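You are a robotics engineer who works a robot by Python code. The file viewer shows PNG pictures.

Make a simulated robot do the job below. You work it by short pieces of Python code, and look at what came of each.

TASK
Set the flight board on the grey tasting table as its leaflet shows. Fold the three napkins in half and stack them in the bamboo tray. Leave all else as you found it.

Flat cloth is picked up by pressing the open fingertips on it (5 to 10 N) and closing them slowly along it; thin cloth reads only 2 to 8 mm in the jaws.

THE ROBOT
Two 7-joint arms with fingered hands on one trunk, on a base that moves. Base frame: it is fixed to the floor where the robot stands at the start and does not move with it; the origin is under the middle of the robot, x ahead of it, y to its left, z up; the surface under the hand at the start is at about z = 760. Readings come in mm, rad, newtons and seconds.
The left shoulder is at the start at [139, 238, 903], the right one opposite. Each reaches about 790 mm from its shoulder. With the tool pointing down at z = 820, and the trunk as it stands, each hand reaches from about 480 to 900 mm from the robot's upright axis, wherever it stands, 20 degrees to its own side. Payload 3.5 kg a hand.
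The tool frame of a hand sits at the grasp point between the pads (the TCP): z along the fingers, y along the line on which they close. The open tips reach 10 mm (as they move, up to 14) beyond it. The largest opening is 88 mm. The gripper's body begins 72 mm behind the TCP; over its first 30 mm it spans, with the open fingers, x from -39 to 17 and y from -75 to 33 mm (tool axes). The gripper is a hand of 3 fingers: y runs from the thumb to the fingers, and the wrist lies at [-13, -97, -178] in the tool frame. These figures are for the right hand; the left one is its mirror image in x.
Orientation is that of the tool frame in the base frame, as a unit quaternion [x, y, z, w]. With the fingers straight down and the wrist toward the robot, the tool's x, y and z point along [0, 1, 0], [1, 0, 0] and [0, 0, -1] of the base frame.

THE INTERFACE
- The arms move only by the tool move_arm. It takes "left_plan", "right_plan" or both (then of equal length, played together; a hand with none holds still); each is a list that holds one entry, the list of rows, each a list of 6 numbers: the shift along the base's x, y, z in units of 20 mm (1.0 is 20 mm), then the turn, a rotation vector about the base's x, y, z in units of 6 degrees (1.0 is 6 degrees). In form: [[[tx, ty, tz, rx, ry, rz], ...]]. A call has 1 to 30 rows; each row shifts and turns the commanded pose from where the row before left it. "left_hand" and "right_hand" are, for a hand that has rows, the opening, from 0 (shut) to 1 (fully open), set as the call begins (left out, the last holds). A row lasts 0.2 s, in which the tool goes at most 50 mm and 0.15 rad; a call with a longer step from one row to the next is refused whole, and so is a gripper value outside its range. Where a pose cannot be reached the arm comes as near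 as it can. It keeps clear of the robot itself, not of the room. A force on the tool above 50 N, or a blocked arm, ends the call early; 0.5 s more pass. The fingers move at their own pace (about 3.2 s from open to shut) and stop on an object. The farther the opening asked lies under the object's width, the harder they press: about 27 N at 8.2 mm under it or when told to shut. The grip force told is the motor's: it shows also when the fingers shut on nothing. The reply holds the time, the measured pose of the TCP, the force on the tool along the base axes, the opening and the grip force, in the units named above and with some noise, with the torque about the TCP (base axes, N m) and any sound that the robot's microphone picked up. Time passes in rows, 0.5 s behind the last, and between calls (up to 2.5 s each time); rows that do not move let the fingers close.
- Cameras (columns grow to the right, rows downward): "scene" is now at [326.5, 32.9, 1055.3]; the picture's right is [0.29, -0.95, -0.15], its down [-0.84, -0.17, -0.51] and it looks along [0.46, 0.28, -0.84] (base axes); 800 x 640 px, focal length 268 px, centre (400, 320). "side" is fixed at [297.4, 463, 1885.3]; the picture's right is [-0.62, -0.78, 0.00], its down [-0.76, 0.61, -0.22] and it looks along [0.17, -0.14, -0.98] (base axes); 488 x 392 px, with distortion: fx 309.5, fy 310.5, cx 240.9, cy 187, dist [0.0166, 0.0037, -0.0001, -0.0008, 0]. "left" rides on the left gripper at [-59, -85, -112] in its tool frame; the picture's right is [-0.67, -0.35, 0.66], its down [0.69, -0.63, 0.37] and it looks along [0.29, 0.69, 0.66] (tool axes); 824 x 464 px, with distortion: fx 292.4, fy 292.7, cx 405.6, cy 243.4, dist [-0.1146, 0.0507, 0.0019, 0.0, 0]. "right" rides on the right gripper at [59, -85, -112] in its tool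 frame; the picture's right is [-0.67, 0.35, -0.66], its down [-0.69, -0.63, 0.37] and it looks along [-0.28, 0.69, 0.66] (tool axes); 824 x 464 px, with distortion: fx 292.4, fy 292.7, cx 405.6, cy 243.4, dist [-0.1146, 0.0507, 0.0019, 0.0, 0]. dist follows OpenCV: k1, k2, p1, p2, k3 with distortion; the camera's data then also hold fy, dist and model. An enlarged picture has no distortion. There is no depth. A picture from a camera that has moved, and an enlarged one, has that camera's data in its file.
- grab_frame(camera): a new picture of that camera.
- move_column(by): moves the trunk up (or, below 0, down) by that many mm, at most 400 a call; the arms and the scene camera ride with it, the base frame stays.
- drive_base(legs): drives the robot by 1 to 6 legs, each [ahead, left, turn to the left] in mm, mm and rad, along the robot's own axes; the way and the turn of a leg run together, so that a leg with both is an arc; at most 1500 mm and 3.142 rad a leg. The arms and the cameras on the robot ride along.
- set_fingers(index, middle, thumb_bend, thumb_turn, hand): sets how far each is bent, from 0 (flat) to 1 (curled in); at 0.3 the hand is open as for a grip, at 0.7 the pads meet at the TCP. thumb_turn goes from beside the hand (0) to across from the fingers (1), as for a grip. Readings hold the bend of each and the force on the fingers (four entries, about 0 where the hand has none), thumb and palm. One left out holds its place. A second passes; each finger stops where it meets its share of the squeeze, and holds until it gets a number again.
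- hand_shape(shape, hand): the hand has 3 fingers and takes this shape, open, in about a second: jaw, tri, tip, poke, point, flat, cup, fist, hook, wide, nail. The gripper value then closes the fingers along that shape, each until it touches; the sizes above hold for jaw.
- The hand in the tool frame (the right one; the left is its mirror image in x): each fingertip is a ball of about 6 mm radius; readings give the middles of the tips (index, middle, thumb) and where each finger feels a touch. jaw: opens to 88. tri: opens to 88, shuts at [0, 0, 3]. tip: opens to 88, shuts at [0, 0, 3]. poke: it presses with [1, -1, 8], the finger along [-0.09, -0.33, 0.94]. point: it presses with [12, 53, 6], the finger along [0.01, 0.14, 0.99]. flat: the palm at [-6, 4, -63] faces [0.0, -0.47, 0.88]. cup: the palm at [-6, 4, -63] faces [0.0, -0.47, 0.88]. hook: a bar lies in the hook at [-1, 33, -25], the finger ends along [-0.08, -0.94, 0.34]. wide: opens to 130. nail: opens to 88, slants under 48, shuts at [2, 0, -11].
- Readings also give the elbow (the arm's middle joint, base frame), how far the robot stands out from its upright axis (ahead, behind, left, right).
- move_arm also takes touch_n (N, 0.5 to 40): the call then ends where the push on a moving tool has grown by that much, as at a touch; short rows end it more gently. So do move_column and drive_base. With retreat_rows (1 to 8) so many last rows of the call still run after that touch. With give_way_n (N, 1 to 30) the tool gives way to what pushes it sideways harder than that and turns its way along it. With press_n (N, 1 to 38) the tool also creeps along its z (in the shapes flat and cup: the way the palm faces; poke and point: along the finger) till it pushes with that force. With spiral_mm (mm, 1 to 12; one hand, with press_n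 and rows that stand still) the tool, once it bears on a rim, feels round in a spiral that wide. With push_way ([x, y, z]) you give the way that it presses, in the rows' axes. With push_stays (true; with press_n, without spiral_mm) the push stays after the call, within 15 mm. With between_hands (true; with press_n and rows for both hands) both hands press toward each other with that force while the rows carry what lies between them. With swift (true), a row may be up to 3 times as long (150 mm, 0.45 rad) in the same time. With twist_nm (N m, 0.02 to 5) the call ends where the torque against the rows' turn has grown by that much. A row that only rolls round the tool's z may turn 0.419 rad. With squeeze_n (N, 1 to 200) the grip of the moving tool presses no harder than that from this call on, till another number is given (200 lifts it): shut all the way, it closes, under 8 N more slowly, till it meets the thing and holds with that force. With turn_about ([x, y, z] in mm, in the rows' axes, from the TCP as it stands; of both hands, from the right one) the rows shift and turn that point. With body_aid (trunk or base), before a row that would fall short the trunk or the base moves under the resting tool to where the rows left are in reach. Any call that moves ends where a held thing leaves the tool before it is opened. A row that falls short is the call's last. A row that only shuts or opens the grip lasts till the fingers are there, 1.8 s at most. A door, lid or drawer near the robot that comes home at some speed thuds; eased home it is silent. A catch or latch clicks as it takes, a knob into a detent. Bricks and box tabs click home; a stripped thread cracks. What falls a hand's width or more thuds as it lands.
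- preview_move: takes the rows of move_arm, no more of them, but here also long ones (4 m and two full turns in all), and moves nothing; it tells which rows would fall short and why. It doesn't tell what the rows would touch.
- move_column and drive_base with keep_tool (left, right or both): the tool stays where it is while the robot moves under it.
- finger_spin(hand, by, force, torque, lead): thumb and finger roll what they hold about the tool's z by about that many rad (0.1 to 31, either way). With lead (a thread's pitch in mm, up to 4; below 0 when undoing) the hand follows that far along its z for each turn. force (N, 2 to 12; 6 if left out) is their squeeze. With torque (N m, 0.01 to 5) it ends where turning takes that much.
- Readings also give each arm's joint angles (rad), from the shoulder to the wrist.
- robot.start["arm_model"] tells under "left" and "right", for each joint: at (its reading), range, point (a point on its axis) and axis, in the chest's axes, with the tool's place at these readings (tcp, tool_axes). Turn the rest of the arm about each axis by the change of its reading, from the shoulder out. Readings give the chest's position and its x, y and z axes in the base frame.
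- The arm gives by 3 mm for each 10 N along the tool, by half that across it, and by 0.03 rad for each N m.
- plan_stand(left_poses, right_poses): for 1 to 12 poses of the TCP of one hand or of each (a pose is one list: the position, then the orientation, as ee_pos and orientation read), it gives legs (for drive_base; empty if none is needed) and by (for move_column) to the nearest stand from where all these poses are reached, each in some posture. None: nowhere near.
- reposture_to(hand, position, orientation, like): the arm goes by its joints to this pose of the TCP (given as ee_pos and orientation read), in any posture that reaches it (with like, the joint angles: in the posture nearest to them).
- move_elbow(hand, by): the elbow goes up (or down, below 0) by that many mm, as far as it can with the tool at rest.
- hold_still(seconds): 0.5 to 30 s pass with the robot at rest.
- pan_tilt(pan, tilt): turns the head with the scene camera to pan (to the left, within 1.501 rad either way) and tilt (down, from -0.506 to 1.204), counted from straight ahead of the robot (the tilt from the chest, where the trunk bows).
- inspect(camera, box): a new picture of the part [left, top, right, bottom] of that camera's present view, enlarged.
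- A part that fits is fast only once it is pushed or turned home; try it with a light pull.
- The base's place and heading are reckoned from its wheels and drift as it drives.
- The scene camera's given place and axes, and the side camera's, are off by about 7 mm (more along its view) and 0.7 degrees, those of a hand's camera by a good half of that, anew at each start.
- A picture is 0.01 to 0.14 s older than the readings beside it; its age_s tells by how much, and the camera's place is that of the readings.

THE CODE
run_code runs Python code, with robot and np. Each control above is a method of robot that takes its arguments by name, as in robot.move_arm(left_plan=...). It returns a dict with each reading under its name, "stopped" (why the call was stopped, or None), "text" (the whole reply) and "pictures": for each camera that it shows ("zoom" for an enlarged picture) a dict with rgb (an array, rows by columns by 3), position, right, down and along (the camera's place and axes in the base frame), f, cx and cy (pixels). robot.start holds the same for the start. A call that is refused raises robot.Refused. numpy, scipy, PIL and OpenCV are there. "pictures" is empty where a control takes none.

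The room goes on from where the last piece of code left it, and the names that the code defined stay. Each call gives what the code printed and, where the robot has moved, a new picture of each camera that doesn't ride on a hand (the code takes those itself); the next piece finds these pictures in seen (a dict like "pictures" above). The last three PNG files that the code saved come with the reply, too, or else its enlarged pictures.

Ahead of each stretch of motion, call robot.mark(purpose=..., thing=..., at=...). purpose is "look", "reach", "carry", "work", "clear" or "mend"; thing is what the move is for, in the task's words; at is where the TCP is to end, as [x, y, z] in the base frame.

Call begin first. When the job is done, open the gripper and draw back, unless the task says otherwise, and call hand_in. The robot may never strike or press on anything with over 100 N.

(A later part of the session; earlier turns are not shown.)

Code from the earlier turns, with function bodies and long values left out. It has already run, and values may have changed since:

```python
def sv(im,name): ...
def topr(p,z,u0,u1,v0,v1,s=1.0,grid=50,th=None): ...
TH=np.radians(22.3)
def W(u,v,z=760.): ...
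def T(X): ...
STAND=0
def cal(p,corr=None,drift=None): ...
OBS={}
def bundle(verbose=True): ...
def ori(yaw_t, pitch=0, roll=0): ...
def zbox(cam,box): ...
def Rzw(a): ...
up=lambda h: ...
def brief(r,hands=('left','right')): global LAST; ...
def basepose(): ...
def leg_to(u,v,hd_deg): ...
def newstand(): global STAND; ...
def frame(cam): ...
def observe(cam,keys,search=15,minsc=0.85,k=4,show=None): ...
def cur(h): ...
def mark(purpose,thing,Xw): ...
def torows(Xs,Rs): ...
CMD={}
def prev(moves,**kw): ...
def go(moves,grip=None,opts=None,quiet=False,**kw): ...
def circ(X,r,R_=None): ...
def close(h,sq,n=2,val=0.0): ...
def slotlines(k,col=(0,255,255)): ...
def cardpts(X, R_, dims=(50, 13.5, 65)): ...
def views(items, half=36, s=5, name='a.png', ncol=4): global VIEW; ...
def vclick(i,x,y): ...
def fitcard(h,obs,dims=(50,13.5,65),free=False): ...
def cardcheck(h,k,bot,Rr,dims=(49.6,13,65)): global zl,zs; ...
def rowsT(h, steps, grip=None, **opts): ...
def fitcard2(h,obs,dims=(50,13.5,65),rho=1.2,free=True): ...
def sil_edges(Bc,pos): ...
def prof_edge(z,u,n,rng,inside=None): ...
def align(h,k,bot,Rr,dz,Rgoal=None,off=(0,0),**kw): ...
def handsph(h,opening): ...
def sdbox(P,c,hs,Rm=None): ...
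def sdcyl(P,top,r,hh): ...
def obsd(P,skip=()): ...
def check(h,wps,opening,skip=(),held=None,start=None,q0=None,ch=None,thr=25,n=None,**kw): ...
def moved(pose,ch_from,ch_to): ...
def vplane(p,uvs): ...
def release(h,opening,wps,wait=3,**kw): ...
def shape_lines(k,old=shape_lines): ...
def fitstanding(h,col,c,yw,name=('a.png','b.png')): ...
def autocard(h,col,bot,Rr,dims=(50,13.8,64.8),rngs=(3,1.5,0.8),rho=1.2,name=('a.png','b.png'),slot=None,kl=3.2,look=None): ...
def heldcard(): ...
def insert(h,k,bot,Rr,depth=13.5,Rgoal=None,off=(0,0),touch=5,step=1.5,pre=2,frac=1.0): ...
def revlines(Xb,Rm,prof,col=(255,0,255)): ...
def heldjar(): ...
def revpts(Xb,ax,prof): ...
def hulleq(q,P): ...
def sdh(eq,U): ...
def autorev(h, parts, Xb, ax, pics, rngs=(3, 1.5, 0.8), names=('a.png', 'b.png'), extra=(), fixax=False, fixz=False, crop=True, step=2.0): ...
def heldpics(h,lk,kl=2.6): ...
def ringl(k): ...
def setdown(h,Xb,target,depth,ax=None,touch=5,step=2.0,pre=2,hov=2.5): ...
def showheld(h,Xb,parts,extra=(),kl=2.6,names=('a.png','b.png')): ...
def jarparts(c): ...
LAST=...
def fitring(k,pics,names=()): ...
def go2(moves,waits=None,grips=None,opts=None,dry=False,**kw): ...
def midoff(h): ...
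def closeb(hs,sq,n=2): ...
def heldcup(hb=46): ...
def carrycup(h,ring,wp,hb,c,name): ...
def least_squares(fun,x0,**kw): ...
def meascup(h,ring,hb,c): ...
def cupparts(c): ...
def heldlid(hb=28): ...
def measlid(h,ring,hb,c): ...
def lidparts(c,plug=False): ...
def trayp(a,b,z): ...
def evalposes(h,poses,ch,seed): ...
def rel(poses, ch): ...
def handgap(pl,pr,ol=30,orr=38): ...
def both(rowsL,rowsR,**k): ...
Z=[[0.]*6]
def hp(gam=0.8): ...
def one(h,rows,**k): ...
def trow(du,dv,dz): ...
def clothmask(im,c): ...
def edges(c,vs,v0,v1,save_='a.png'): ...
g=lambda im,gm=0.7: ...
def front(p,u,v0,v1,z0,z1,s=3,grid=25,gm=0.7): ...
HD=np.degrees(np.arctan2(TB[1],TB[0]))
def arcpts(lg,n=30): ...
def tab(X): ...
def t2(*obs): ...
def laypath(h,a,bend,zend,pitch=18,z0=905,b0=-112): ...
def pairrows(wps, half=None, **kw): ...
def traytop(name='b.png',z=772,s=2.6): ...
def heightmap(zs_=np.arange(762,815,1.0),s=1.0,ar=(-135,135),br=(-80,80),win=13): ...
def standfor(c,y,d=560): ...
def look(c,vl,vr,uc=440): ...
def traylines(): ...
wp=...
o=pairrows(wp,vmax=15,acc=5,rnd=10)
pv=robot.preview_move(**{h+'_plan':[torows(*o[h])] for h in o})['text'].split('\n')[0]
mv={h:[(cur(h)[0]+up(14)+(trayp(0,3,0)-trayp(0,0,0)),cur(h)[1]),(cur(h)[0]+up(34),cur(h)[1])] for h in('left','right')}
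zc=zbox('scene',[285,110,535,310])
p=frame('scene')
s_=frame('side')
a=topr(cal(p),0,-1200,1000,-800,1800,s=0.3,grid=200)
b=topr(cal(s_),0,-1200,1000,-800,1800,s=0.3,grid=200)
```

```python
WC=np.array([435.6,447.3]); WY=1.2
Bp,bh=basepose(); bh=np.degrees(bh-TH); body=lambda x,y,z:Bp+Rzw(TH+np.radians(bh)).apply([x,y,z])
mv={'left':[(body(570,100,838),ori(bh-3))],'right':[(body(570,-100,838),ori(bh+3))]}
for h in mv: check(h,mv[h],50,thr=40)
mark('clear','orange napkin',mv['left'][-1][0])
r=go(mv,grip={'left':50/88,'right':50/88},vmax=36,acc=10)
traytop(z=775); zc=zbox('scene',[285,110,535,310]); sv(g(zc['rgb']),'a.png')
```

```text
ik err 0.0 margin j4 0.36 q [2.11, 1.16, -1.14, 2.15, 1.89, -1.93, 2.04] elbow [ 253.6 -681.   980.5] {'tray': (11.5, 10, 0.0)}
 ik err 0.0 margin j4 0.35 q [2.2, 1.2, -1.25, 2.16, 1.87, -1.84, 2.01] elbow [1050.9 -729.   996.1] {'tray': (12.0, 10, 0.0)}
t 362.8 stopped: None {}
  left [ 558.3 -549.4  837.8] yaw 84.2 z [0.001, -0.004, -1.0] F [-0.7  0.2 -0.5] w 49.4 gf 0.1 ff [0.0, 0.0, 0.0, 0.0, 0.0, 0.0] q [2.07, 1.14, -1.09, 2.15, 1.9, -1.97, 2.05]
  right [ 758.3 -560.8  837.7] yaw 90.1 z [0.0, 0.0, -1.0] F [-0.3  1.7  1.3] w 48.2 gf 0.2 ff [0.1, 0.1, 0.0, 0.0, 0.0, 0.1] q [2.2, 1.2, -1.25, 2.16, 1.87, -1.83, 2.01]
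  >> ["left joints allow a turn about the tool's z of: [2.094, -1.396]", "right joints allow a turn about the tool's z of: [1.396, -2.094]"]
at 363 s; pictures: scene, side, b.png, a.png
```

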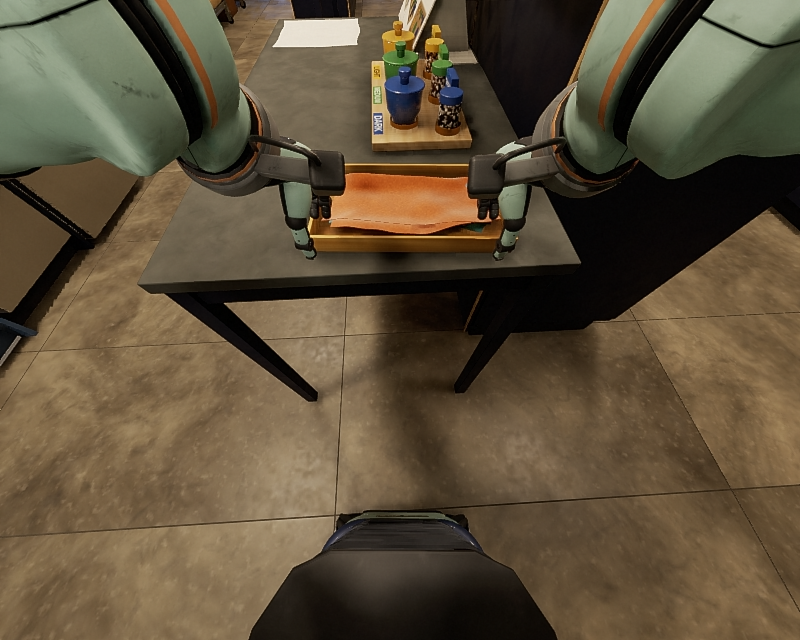

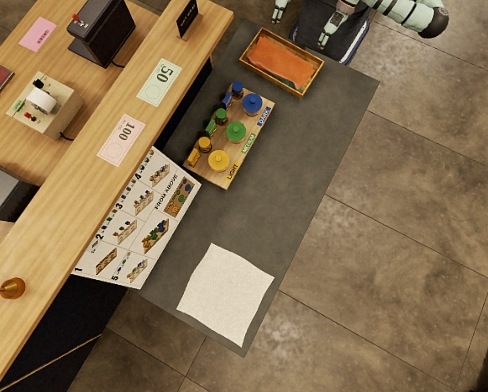

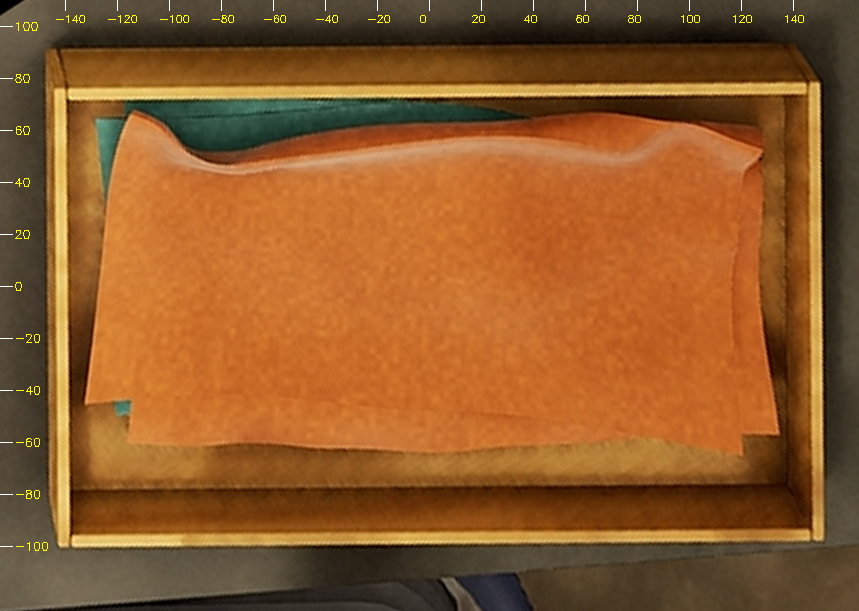

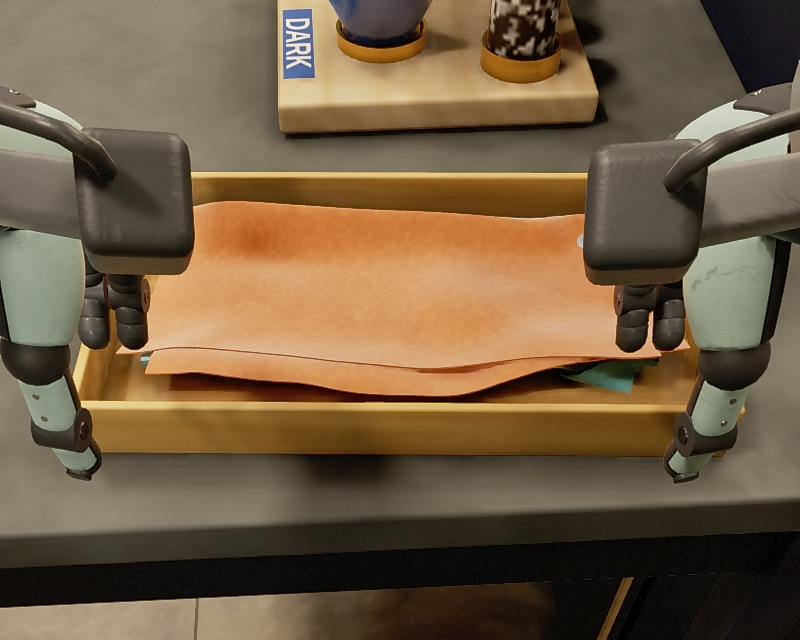

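```python
mark('reach','white napkin',W(434,547,771))
lg=leg_to(-130,-480,0); pts=arcpts(lg); print(lg,min(np.linalg.norm(p_-[287,-545]) for p_,h in pts),min(p_[1] for p_,h in pts))
r=robot.drive_base(legs=[lg]); newstand(); CMD.clear(); brief(r); assert not r['stopped']
n0=len(OBS); observe('scene',['light','medium','dark','w_fr'],search=40,minsc=0.85,k=5)
if len(OBS)-n0>=2: bundle(False)
print(T(basepose()[0]),np.degrees(basepose()[1]-TH))
s0=standfor(WC,WY,565); lg=leg_to(s0[0],s0[1],WY); print(lg); assert abs(lg[0])<90 and abs(lg[2])<0.12
r=robot.drive_base(legs=[lg]); newstand(); CMD.clear(); brief(r)
p=observe('scene',['light','medium','dark','w_fr'],search=40,minsc=0.85,k=4); observe('left',['w_fr','light'],search=40,k=3); observe('right',['w_fr'],search=40,k=3); hp();
```

```text
[-117.7129163044586, 1091.404211624305, -1.5181390730648816] 389.33167709511685 -1125.5387707071081
t 368.6 stopped: None {}
  left [ 431.2 -379.3  838. ] yaw -5.4 z [-0.003, -0.002, -1.0] F [ 0.3  0.3 -0.2] w 49.4 gf 0.1 ff [0.0, 0.0, 0.0, 0.0, 0.0, 0.0] q [2.07, 1.15, -1.09, 2.15, 1.9, -1.97, 2.05]
  right [ 421.8 -579.4  838.1] yaw 0.7 z [0.0, 0.0, -1.0] F [-0.5 -0.1 -0.9] w 48.2 gf 0.1 ff [0.0, 0.1, 0.1, 0.0, 0.0, 0.0] q [2.2, 1.2, -1.25, 2.16, 1.87, -1.83, 2.01]
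scene light 0.95 [8.9, -14.3]; medium 0.80 [5.7, -14.1] X; dark 0.23 [-15.7, -16.2] X
[-141.4 -454.3    0. ] -2.283862880861615
[3.694811134173474, 889.9309273905416, 0.060804877959050097]
t 373.5 stopped: None {}
  left [447.7 541.1 837.8] yaw -2.5 z [-0.006, 0.001, -1.0] F [-0.4  0.4  0.1] w 49.4 gf 0.1 ff [0.0, 0.1, 0.1, 0.1, 0.0, 0.0] q [2.07, 1.15, -1.09, 2.15, 1.9, -1.97, 2.05]
  right [448.1 340.8 837.9] yaw 3.4 z [0.0, 0.0, -1.0] F [ 2.  -0.7  0.6] w 48.2 gf 0.1 ff [0.0, 0.1, 0.0, 0.0, 0.0, 0.0] q [2.2, 1.2, -1.25, 2.16, 1.87, -1.83, 2.01]
scene light 0.92 [10.9, -16.4]; medium 0.94 [7.5, -16.6]; dark 0.65 [4.1, -16.8] X; w_fr 0.93 [18.5, -2.5]
left w_fr 1.00 [18.3, -15.5]
right w_fr 0.95 [18.2, 2.0]
at 373 s; pictures: scene, side, h.png
```

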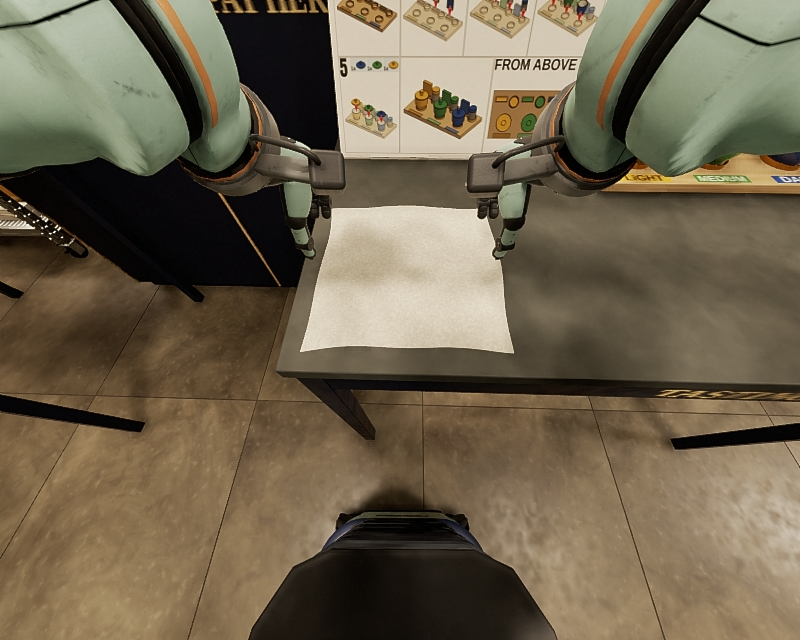

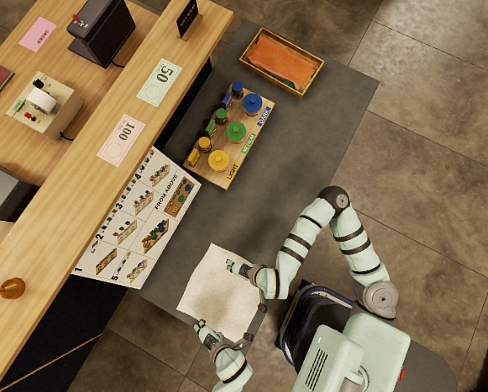

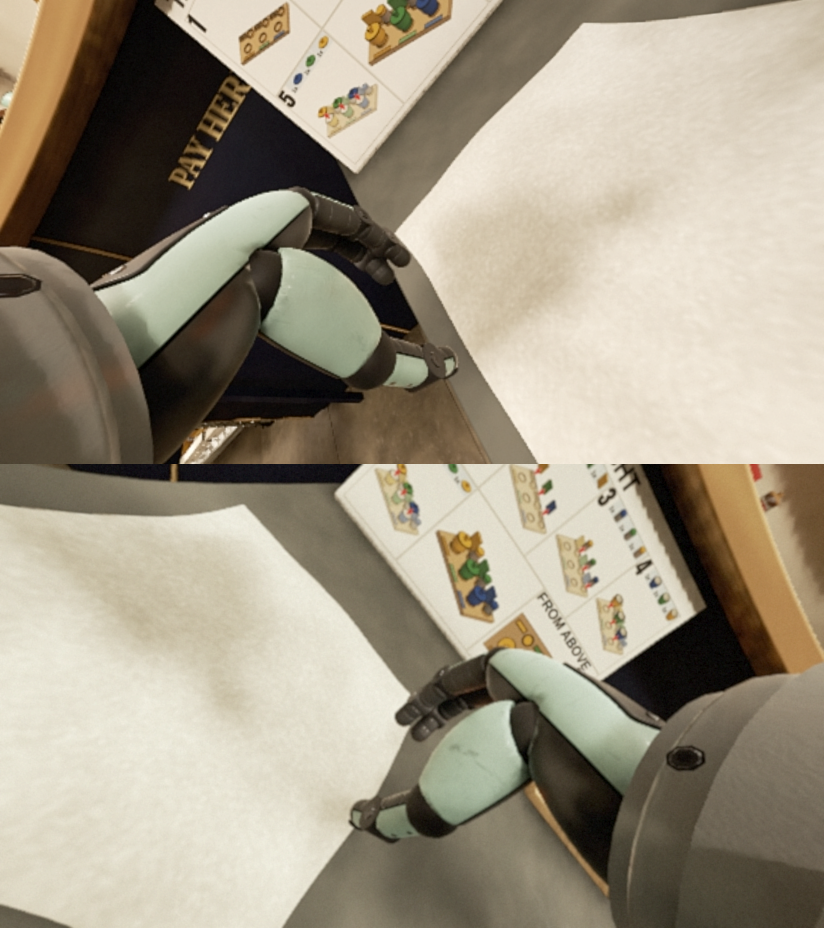

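```python
for k in [k for k,v in OBS.items() if k[0]=='w_fr' and v[0].get('stand')==STAND and v[0]['cam'] in('scene','right')]: del OBS[k]
bundle(False); brief(LAST); print(T(basepose()[0]),np.degrees(basepose()[1]-TH))
p=frame('scene'); sv(topr(cal(p),762,280,620,280,620,s=2.4,grid=50),'a.png')
a=frame('left'); b=frame('right')
sv(np.hstack([topr(cal(a),762,280,620,280,620,s=2,grid=50),topr(cal(b),762,280,620,280,620,s=2,grid=50)]),'h.png')
edges('w',[335,345,355,447,535,545,555],280,620,None);
```

```text
t 373.5 stopped: None {}
  left [423.1 552.4 837.8] yaw -0.9 z [-0.006, 0.001, -1.0] F [-0.4  0.4  0.1] w 49.4 gf 0.1 ff [0.0, 0.1, 0.1, 0.1, 0.0, 0.0] q [2.07, 1.15, -1.09, 2.15, 1.9, -1.97, 2.05]
  right [429.1 352.2 837.9] yaw 5.0 z [0.0, 0.0, -1.0] F [ 2.  -0.7  0.6] w 48.2 gf 0.1 ff [0.0, 0.1, 0.0, 0.0, 0.0, 0.0] q [2.2, 1.2, -1.25, 2.16, 1.87, -1.83, 2.01]
[-138.1  434.3    0. ] 1.7781745463740672
edges (v,near,far) [(335, np.float64(313.75), np.float64(540.25)), (345, np.float64(314.75), np.float64(564.25)), (355, np.float64(315.75), np.float64(564.25)), (447, np.float64(315.25), np.float64(569.75)), (535, np.float64(312.25), np.float64(561.25)), (545, np.float64(310.25), np.float64(561.25)), (555, np.float64(308.75), np.float64(560.75))]
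at 373 s; pictures: a.png, h.png
```

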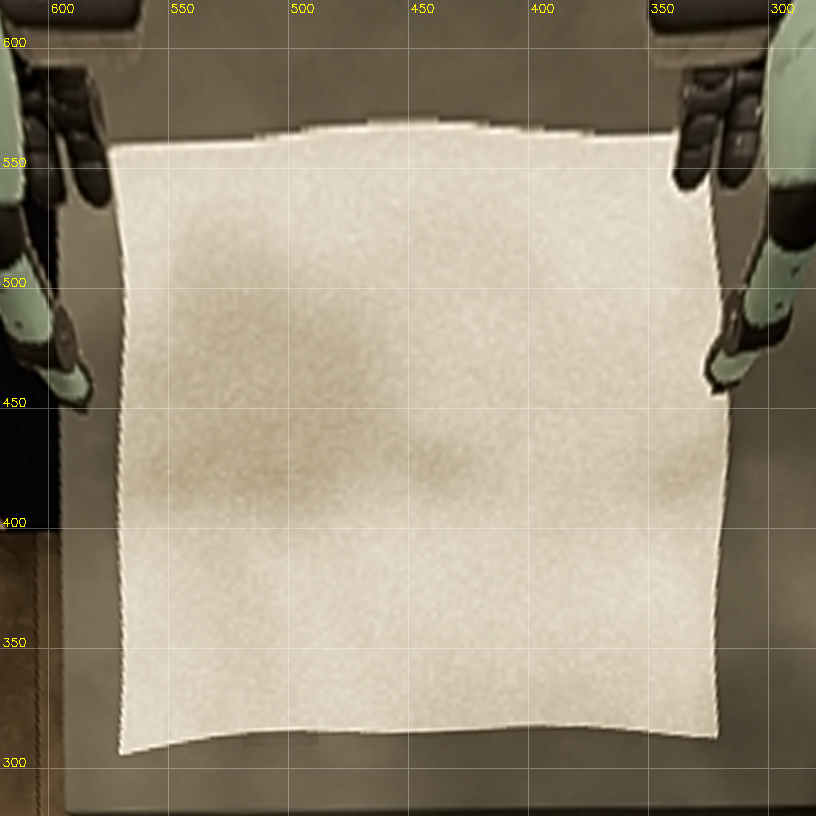

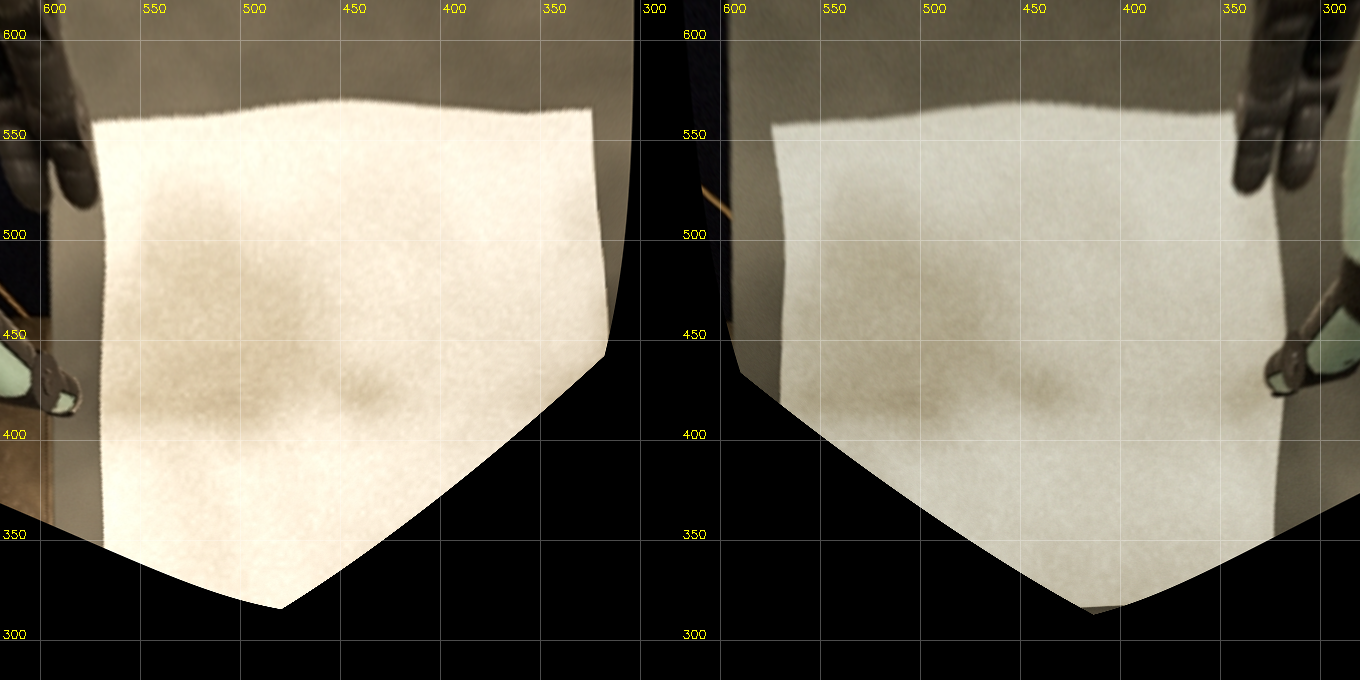

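```python
PL=(W(435.5,544,773.5),ori(WY-3)); PR=(W(439.5,344,773.5),ori(WY+3))
mv={'left':[(PL[0]+up(15),PL[1]),PL],'right':[(PR[0]+up(15),PR[1]),PR]}
sm=prev(mv,vmax=28,acc=9)
mark('reach','white napkin',PL[0]-up(3))
r=go(mv,vmax=28,acc=9)
r=both(Z*8,Z*8,press_n=9.5); print(r['left_mean force'],r['right_mean force'])
mark('work','white napkin',cur('left')[0])
r=both(Z*1,Z*1,press_n=9,squeeze_n=7.5,left_hand=30/88,right_hand=30/88)
look('w',544,344)
```

```text
6 rows: every row is in reach
t 375.1 stopped: None {}
  left [435.3 544.3 773.6] yaw -2.1 z [0.0, 0.0, -1.0] F [0.5 0.1 0.9] w 49.4 gf 0.2 ff [0.0, 0.0, 0.0, 0.1, 0.0, 0.1] q [1.92, 1.09, -1.13, 2.15, 1.66, -1.89, 2.03]
  right [439.1 344.4 773.4] yaw 4.5 z [-0.002, -0.001, -1.0] F [ 0.6  0.9 -0.4] w 48.2 gf 0.1 ff [0.1, 0.0, 0.0, 0.1, 0.0, 0.1] q [2.03, 1.19, -1.28, 2.19, 1.65, -1.75, 2.01]
  >> ["left joints allow a turn about the tool's z of: [2.269, -1.571]", "right joints allow a turn about the tool's z of: [1.571, -2.269]"]
t 376.8 stopped: None {}
  left [435.4 544.4 769.9] yaw -2.0 z [0.003, -0.001, -1.0] F [ 1.1  0.5 10.6] w 49.8 gf 0.2 ff [0.1, 0.0, 0.0, 0.0, 0.0, 0.0] q [1.9, 1.08, -1.13, 2.15, 1.65, -1.88, 2.02]
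  right [439.2 344.6 770.2] yaw 4.5 z [0.001, -0.002, -1.0] F [ 1.1  1.5 10.5] w 51.0 gf 0.1 ff [0.0, 0.1, 0.1, 0.0, 0.0, 0.0] q [2.02, 1.18, -1.29, 2.19, 1.63, -1.74, 2.01]
   [[-5.1, 31.0, 3.3], [9.5, 31.7, 3.1], [-0.6, -32.0, 2.5]] [[5.1, 31.3, 3.0], [-9.1, 30.4, 2.5], [0.4, -30.8, 3.1]]
[0.69, 0.67, 6.79] [0.5, 1.52, 8.19]
t 378.5 stopped: stopped in row 1 (left hand): the held thing left the tool; the commanded pose is now the measured one {}
  left [437.  544.3 769.9] yaw -2.1 z [0.01, -0.0, -1.0] F [-0.3  0.7 -0.1] w 27.3 gf 7.5 ff [0.0, 0.1, 0.0, 0.0, 0.1, 0.1] q [1.91, 1.08, -1.13, 2.16, 1.64, -1.88, 2.03]
  right [439.6 344.8 769.9] yaw 4.1 z [0.001, -0.002, -1.0] F [ 1.3  0.  -0.4] w 24.8 gf 7.0 ff [0.1, 0.0, 0.0, 0.2, 0.0, 0.0] q [2.03, 1.18, -1.29, 2.2, 1.64, -1.75, 2.03]
  >> ['stopped in row 1 (left hand): the held thing left the tool; the commanded pose is now the measured one']
   [[-4.7, 15.7, 2.0], [10.2, 22.6, 2.1], [-0.6, -14.3, 1.7]] [[4.9, 11.9, 2.2], [-9.1, 19.2, 1.8], [1.7, -13.6, 1.0]]
edges (v,near,far) [(522, np.float64(314.75), np.float64(558.25)), (444.0, np.float64(321.25), np.float64(564.25)), (366, np.float64(329.75), np.float64(556.75))]
at 379 s; pictures: scene, side, a.png, h.png, b.png
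```

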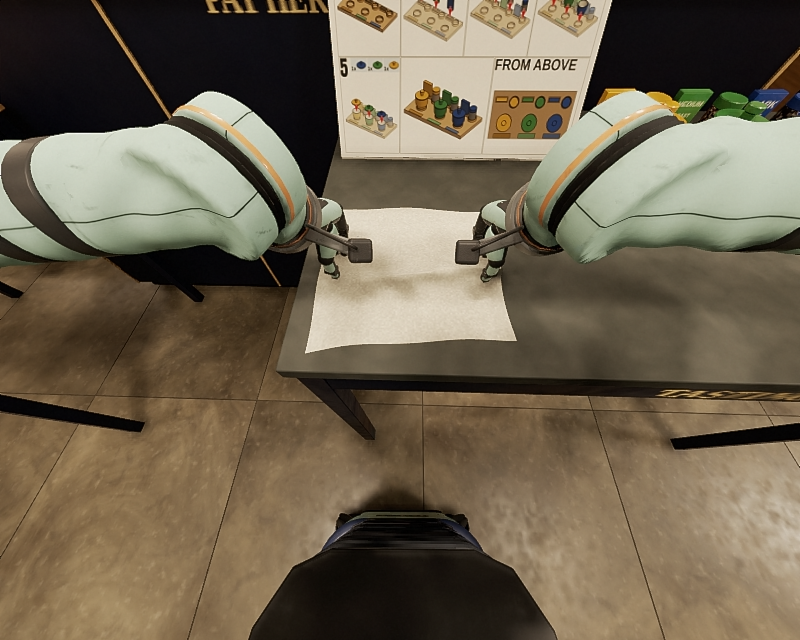

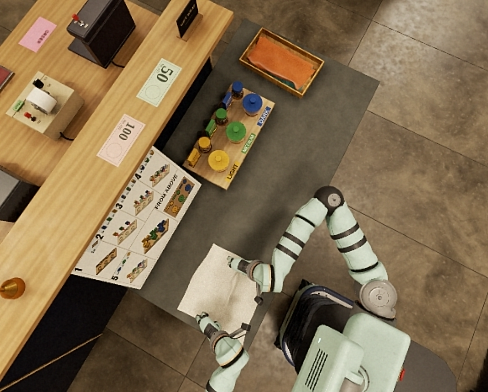

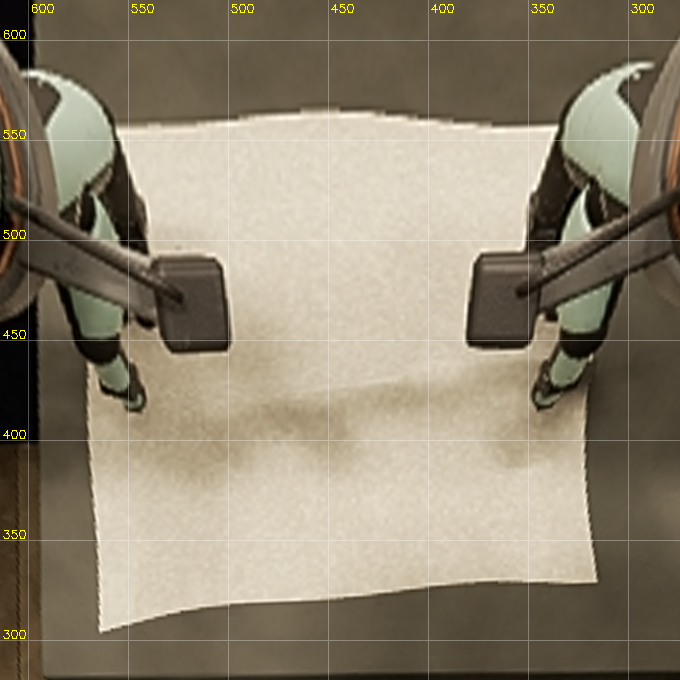

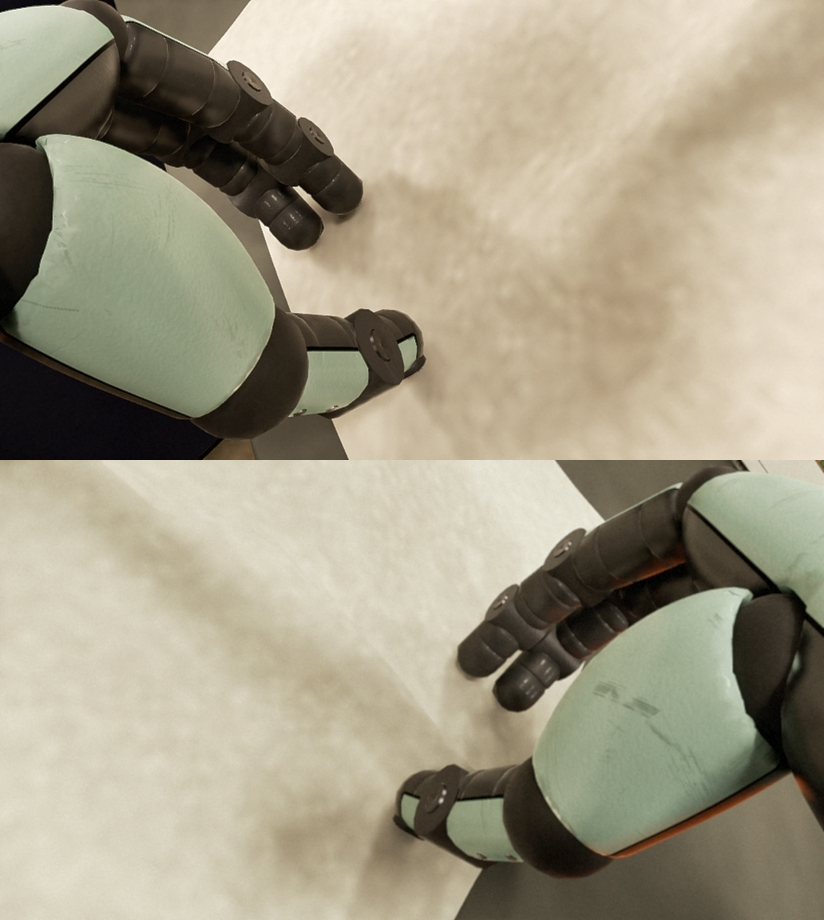

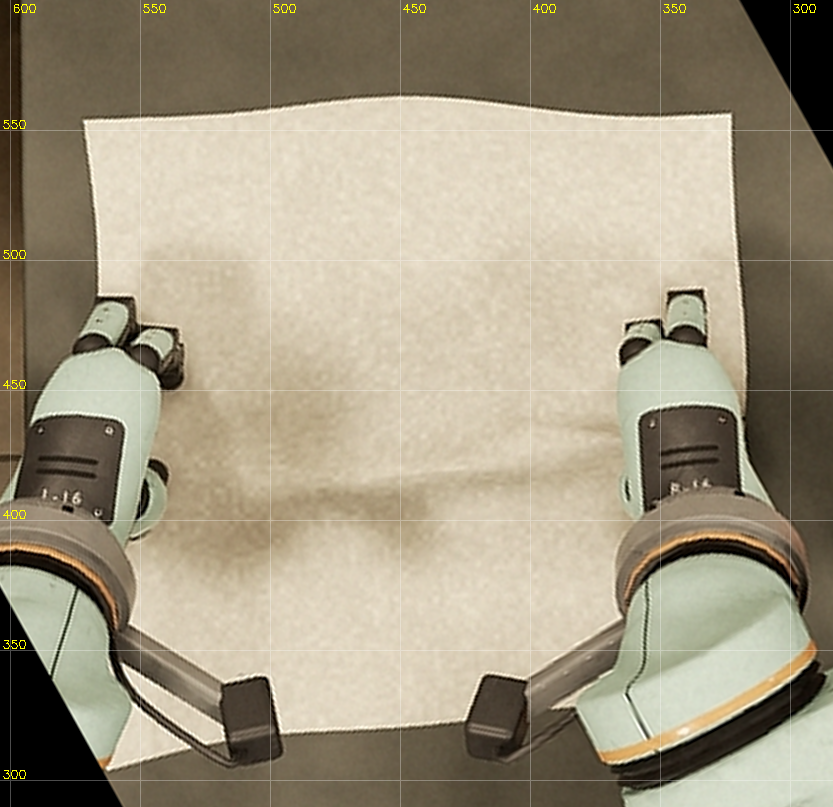

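```python
r=one('right',Z*4,press_n=8.5)
r=one('right',Z*2,press_n=8.5,squeeze_n=7.5,right_hand=0.0)
look('w',544,344)
```

```text
t 380.4 stopped: None {}
  right [439.7 344.9 769.9] yaw 4.1 z [0.004, 0.001, -1.0] F [ 1.8 -1.5 10.1] w 30.9 gf 0.1 ff [0.0, 0.0, 0.0, 0.1, 0.1, 0.1] q [2.02, 1.18, -1.29, 2.19, 1.63, -1.75, 2.02]
   [[5.0, 19.6, 3.8], [-9.9, 20.0, 3.0], [0.3, -20.9, 2.2]] [2.08, -0.85, 7.95]
t 382.5 stopped: None {}
  right [438.6 345.2 769.3] yaw 4.1 z [0.001, -0.002, -1.0] F [-3.   0.7  6.7] w 7.8 gf 7.5 ff [0.0, 0.0, 0.1, 0.1, 0.7, 0.0] q [2.02, 1.18, -1.29, 2.19, 1.64, -1.75, 2.03]
   [[5.2, 9.4, 2.5], [-9.8, 6.8, 1.8], [0.4, -5.6, 2.1]] [-2.5, -1.13, 6.97]
edges (v,near,far) [(522, np.float64(314.25), np.float64(558.25)), (444.0, np.float64(323.75), np.float64(564.25)), (366, np.float64(335.75), np.float64(556.75))]
at 383 s; pictures: scene, side, a.png, h.png, b.png
```

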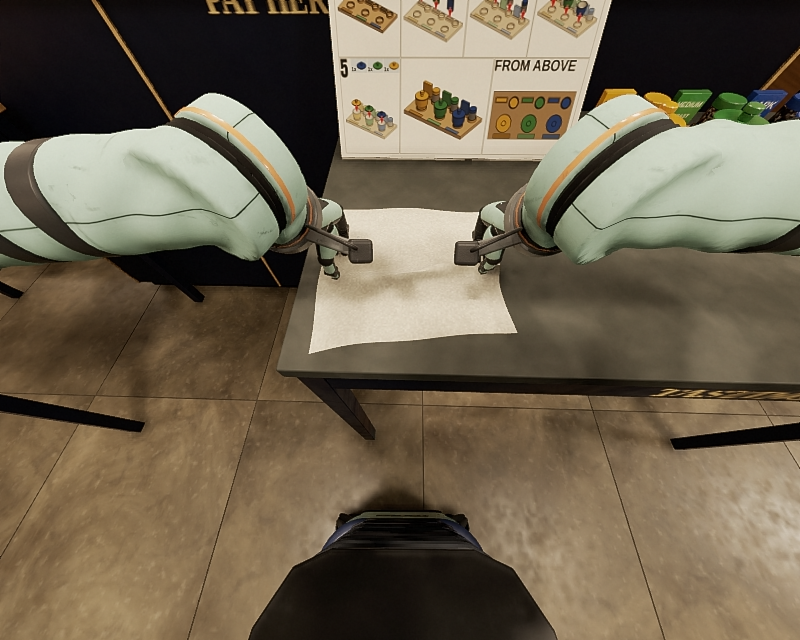

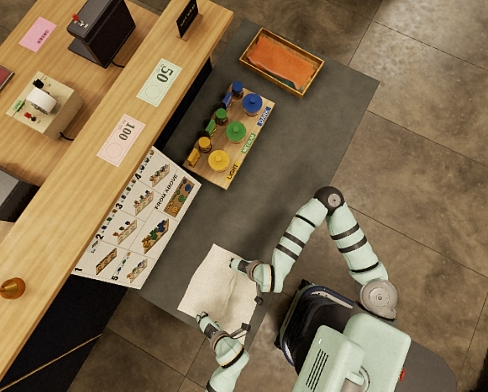

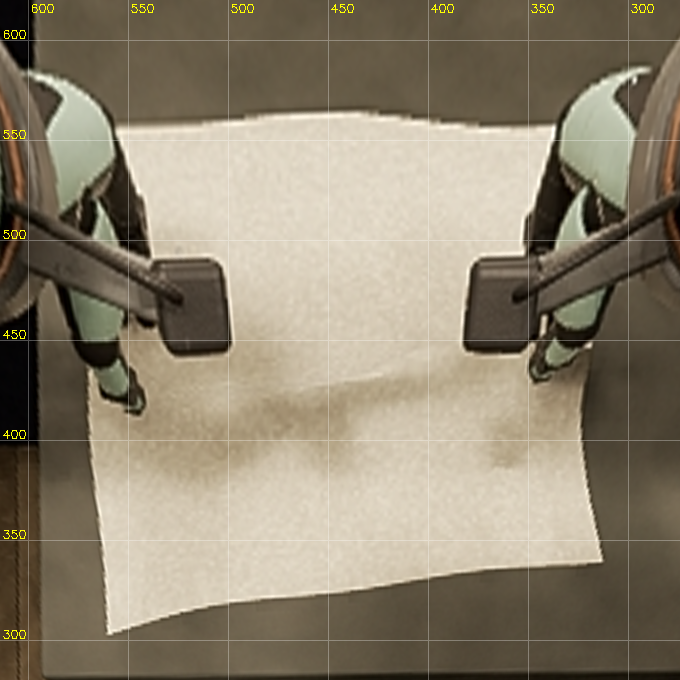

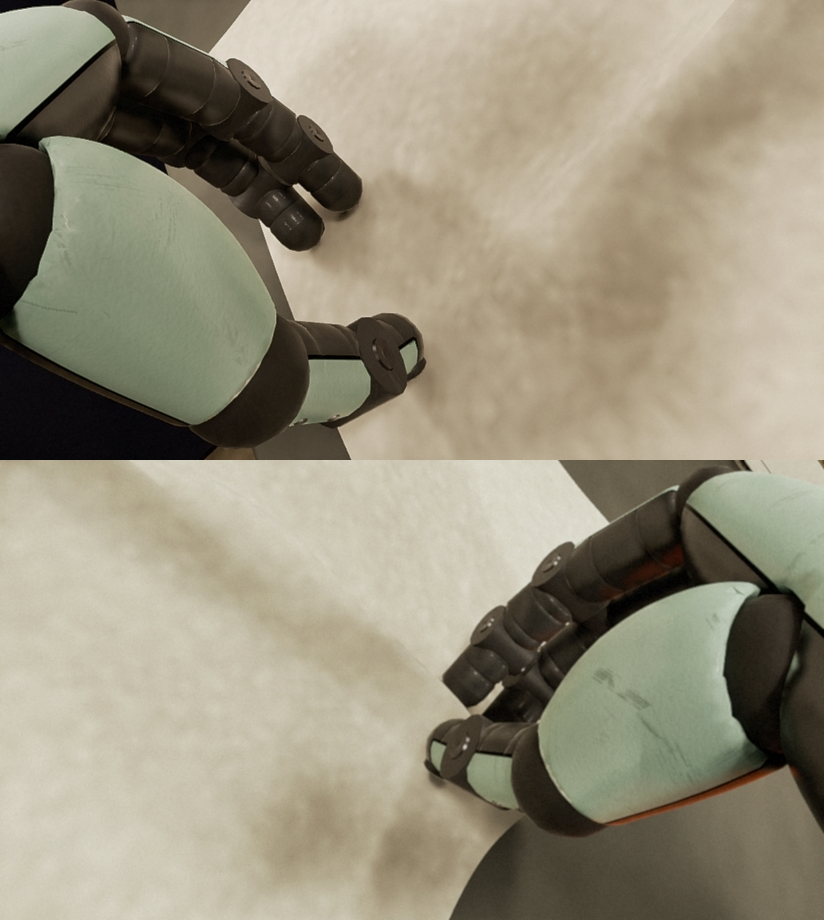

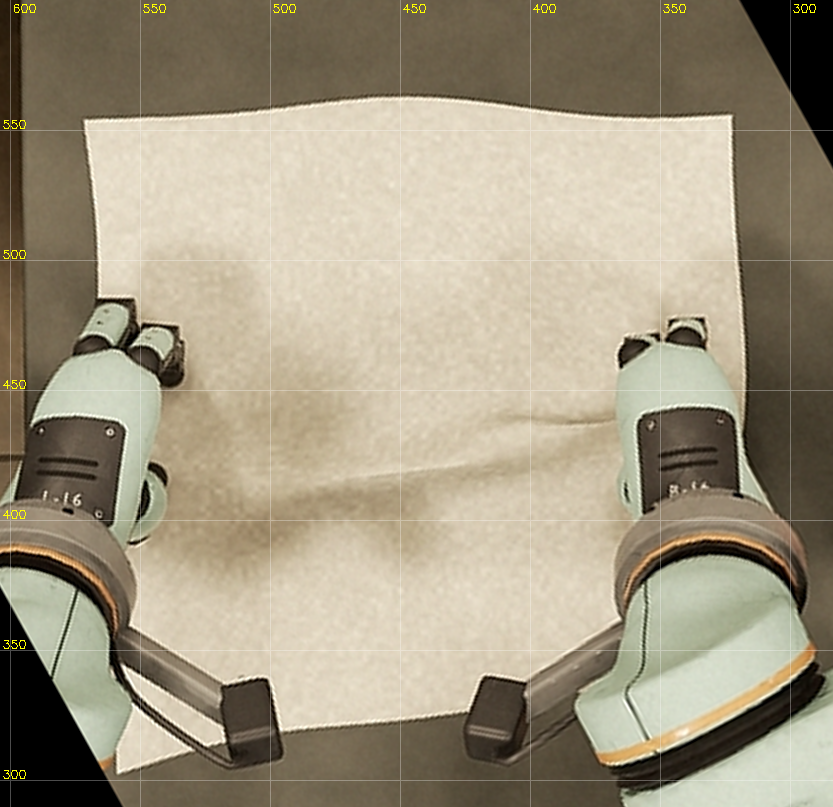

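```python
PL=(W(427,543,775),ori(WY-3)); CMD.clear()
mark('mend','white napkin',PL[0]-up(5))
r=go({'left':[(cur('left')[0]+up(4),PL[1]),PL]},grip={'left':54/88},vmax=7,pad=2)
r=one('left',Z*8,press_n=10)
mark('work','white napkin',cur('left')[0])
r=one('left',Z*2,press_n=9.5,squeeze_n=15,left_hand=41/88)
look('w',544,344)
```

```text
t 384.2 stopped: None {}
  left [427.4 542.3 774.1] yaw -2.1 z [0.0, 0.0, -1.0] F [ 0.7  0.8 -0.6] w 51.1 gf 0.0 ff [0.1, 0.1, 0.0, 0.0, 0.0, 0.0] q [1.93, 1.09, -1.14, 2.18, 1.68, -1.9, 2.06]
  >> ["left joints allow a turn about the tool's z of: [2.269, -1.571]"]
t 386.0 stopped: None {}
  left [427.5 542.8 770.2] yaw -2.0 z [0.003, -0.001, -1.0] F [ 2.3  0.1 11. ] w 54.5 gf 0.1 ff [0.1, 0.0, 0.1, 0.0, 0.0, 0.0] q [1.92, 1.08, -1.14, 2.18, 1.66, -1.9, 2.06]
   [[-5.3, 32.7, 2.7], [8.6, 32.8, 3.1], [-0.2, -33.2, 3.2]] [0.97, 1.01, 8.47]
t 387.7 stopped: None {}
  left [428.3 542.5 769.6] yaw -2.2 z [0.011, 0.002, -1.0] F [ 5.  -0.5  8.4] w 28.6 gf 2.4 ff [0.0, 0.0, 0.0, 0.1, 0.0, 0.1] q [1.91, 1.08, -1.14, 2.18, 1.65, -1.9, 2.06]
   [[-4.4, 11.9, 2.1], [9.0, 26.3, 3.1], [-0.4, -14.9, 1.3]] [2.84, 0.91, 7.7]
edges (v,near,far) [(522, np.float64(326.25), np.float64(555.25)), (444.0, np.float64(330.25), np.float64(563.25)), (366, np.float64(337.25), np.float64(557.25))]
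at 388 s; pictures: scene, side, a.png, h.png, b.png
```

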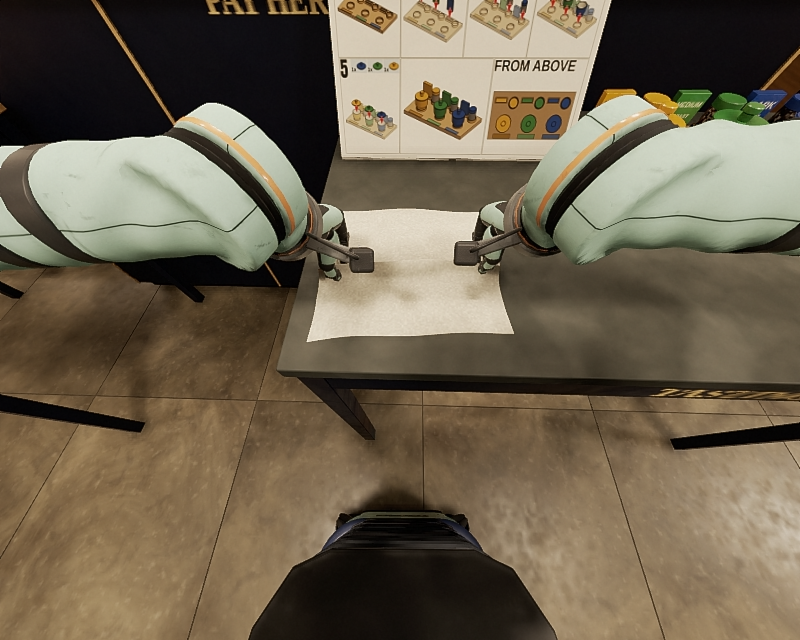

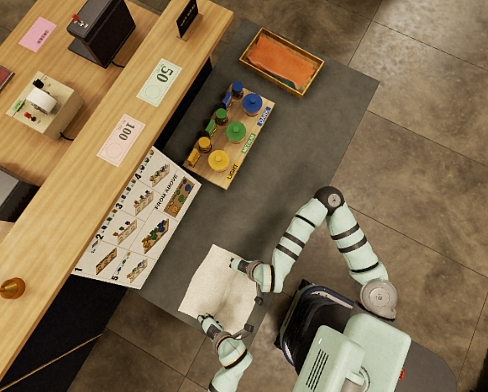

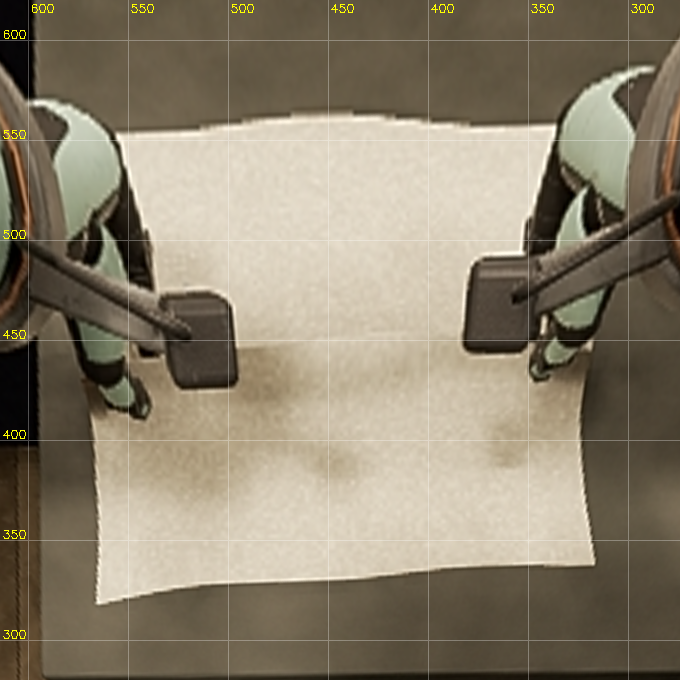

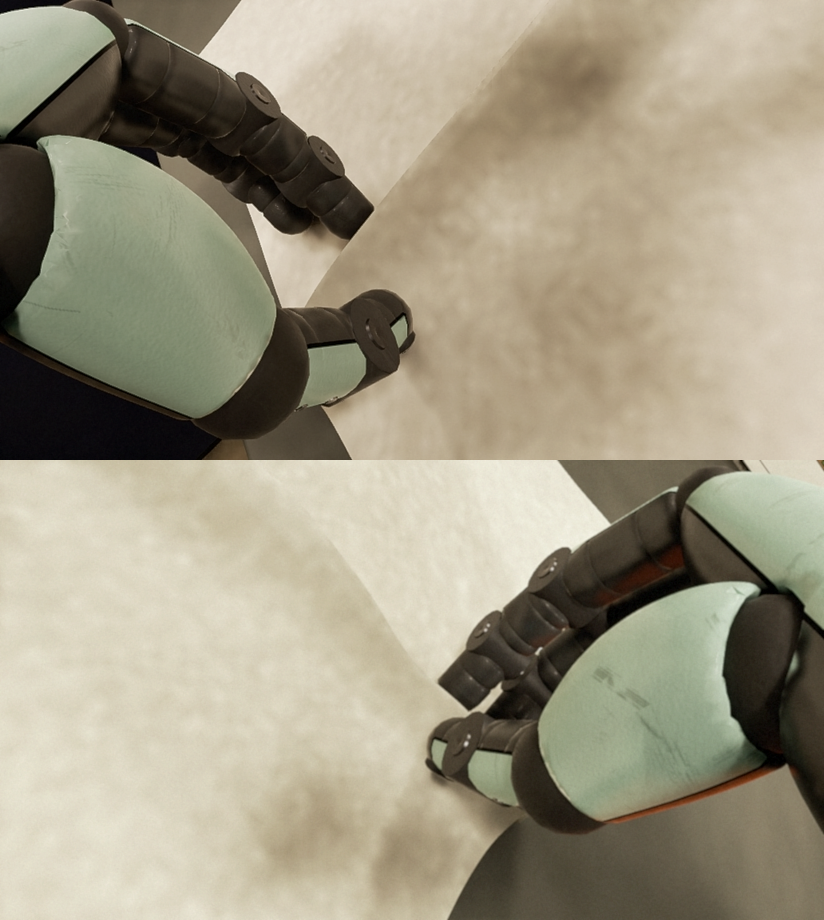

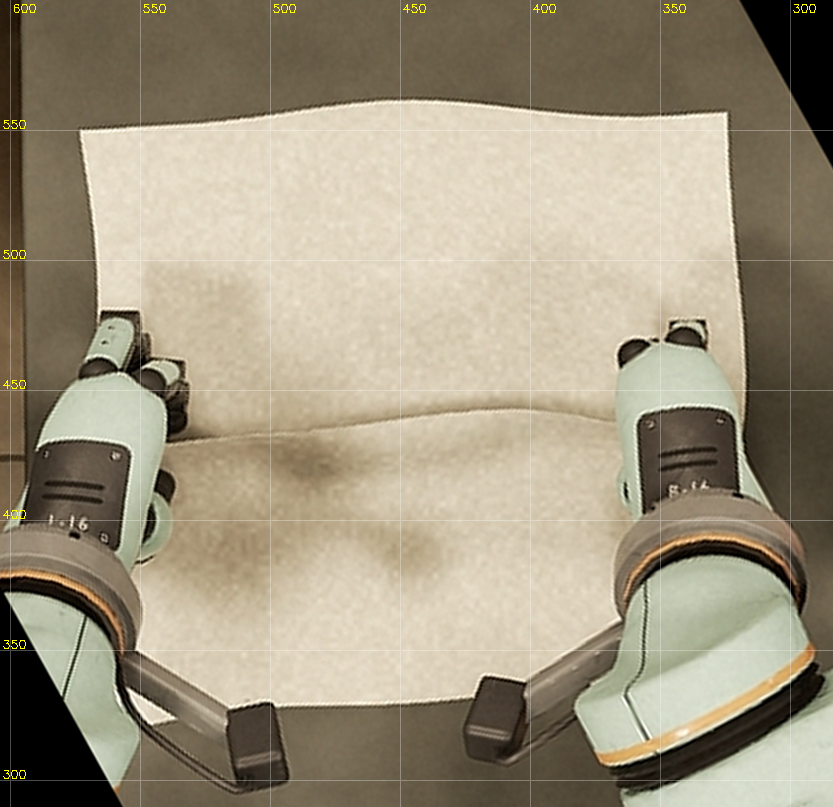

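```python
r=one('left',Z*2,press_n=8,squeeze_n=15,left_hand=0.0)
look('w',544,344)
```

```text
t 388.8 stopped: None {}
  left [427.4 542.8 768.1] yaw -1.7 z [0.002, 0.001, -1.0] F [ 1.8 -1.1  5.4] w 14.6 gf 14.9 ff [0.0, 0.0, 0.1, 0.1, 0.1, 0.0] q [1.92, 1.08, -1.14, 2.18, 1.66, -1.9, 2.07]
   [[-4.9, 5.4, 0.4], [8.6, 11.3, 0.4], [-1.0, -5.9, -0.8]] [3.03, 1.39, 5.89]
edges (v,near,far) [(522, np.float64(330.25), np.float64(547.25)), (444.0, np.float64(332.75), np.float64(558.25)), (366, np.float64(338.25), np.float64(555.75))]
at 390 s; pictures: scene, side, a.png, h.png, b.png
```

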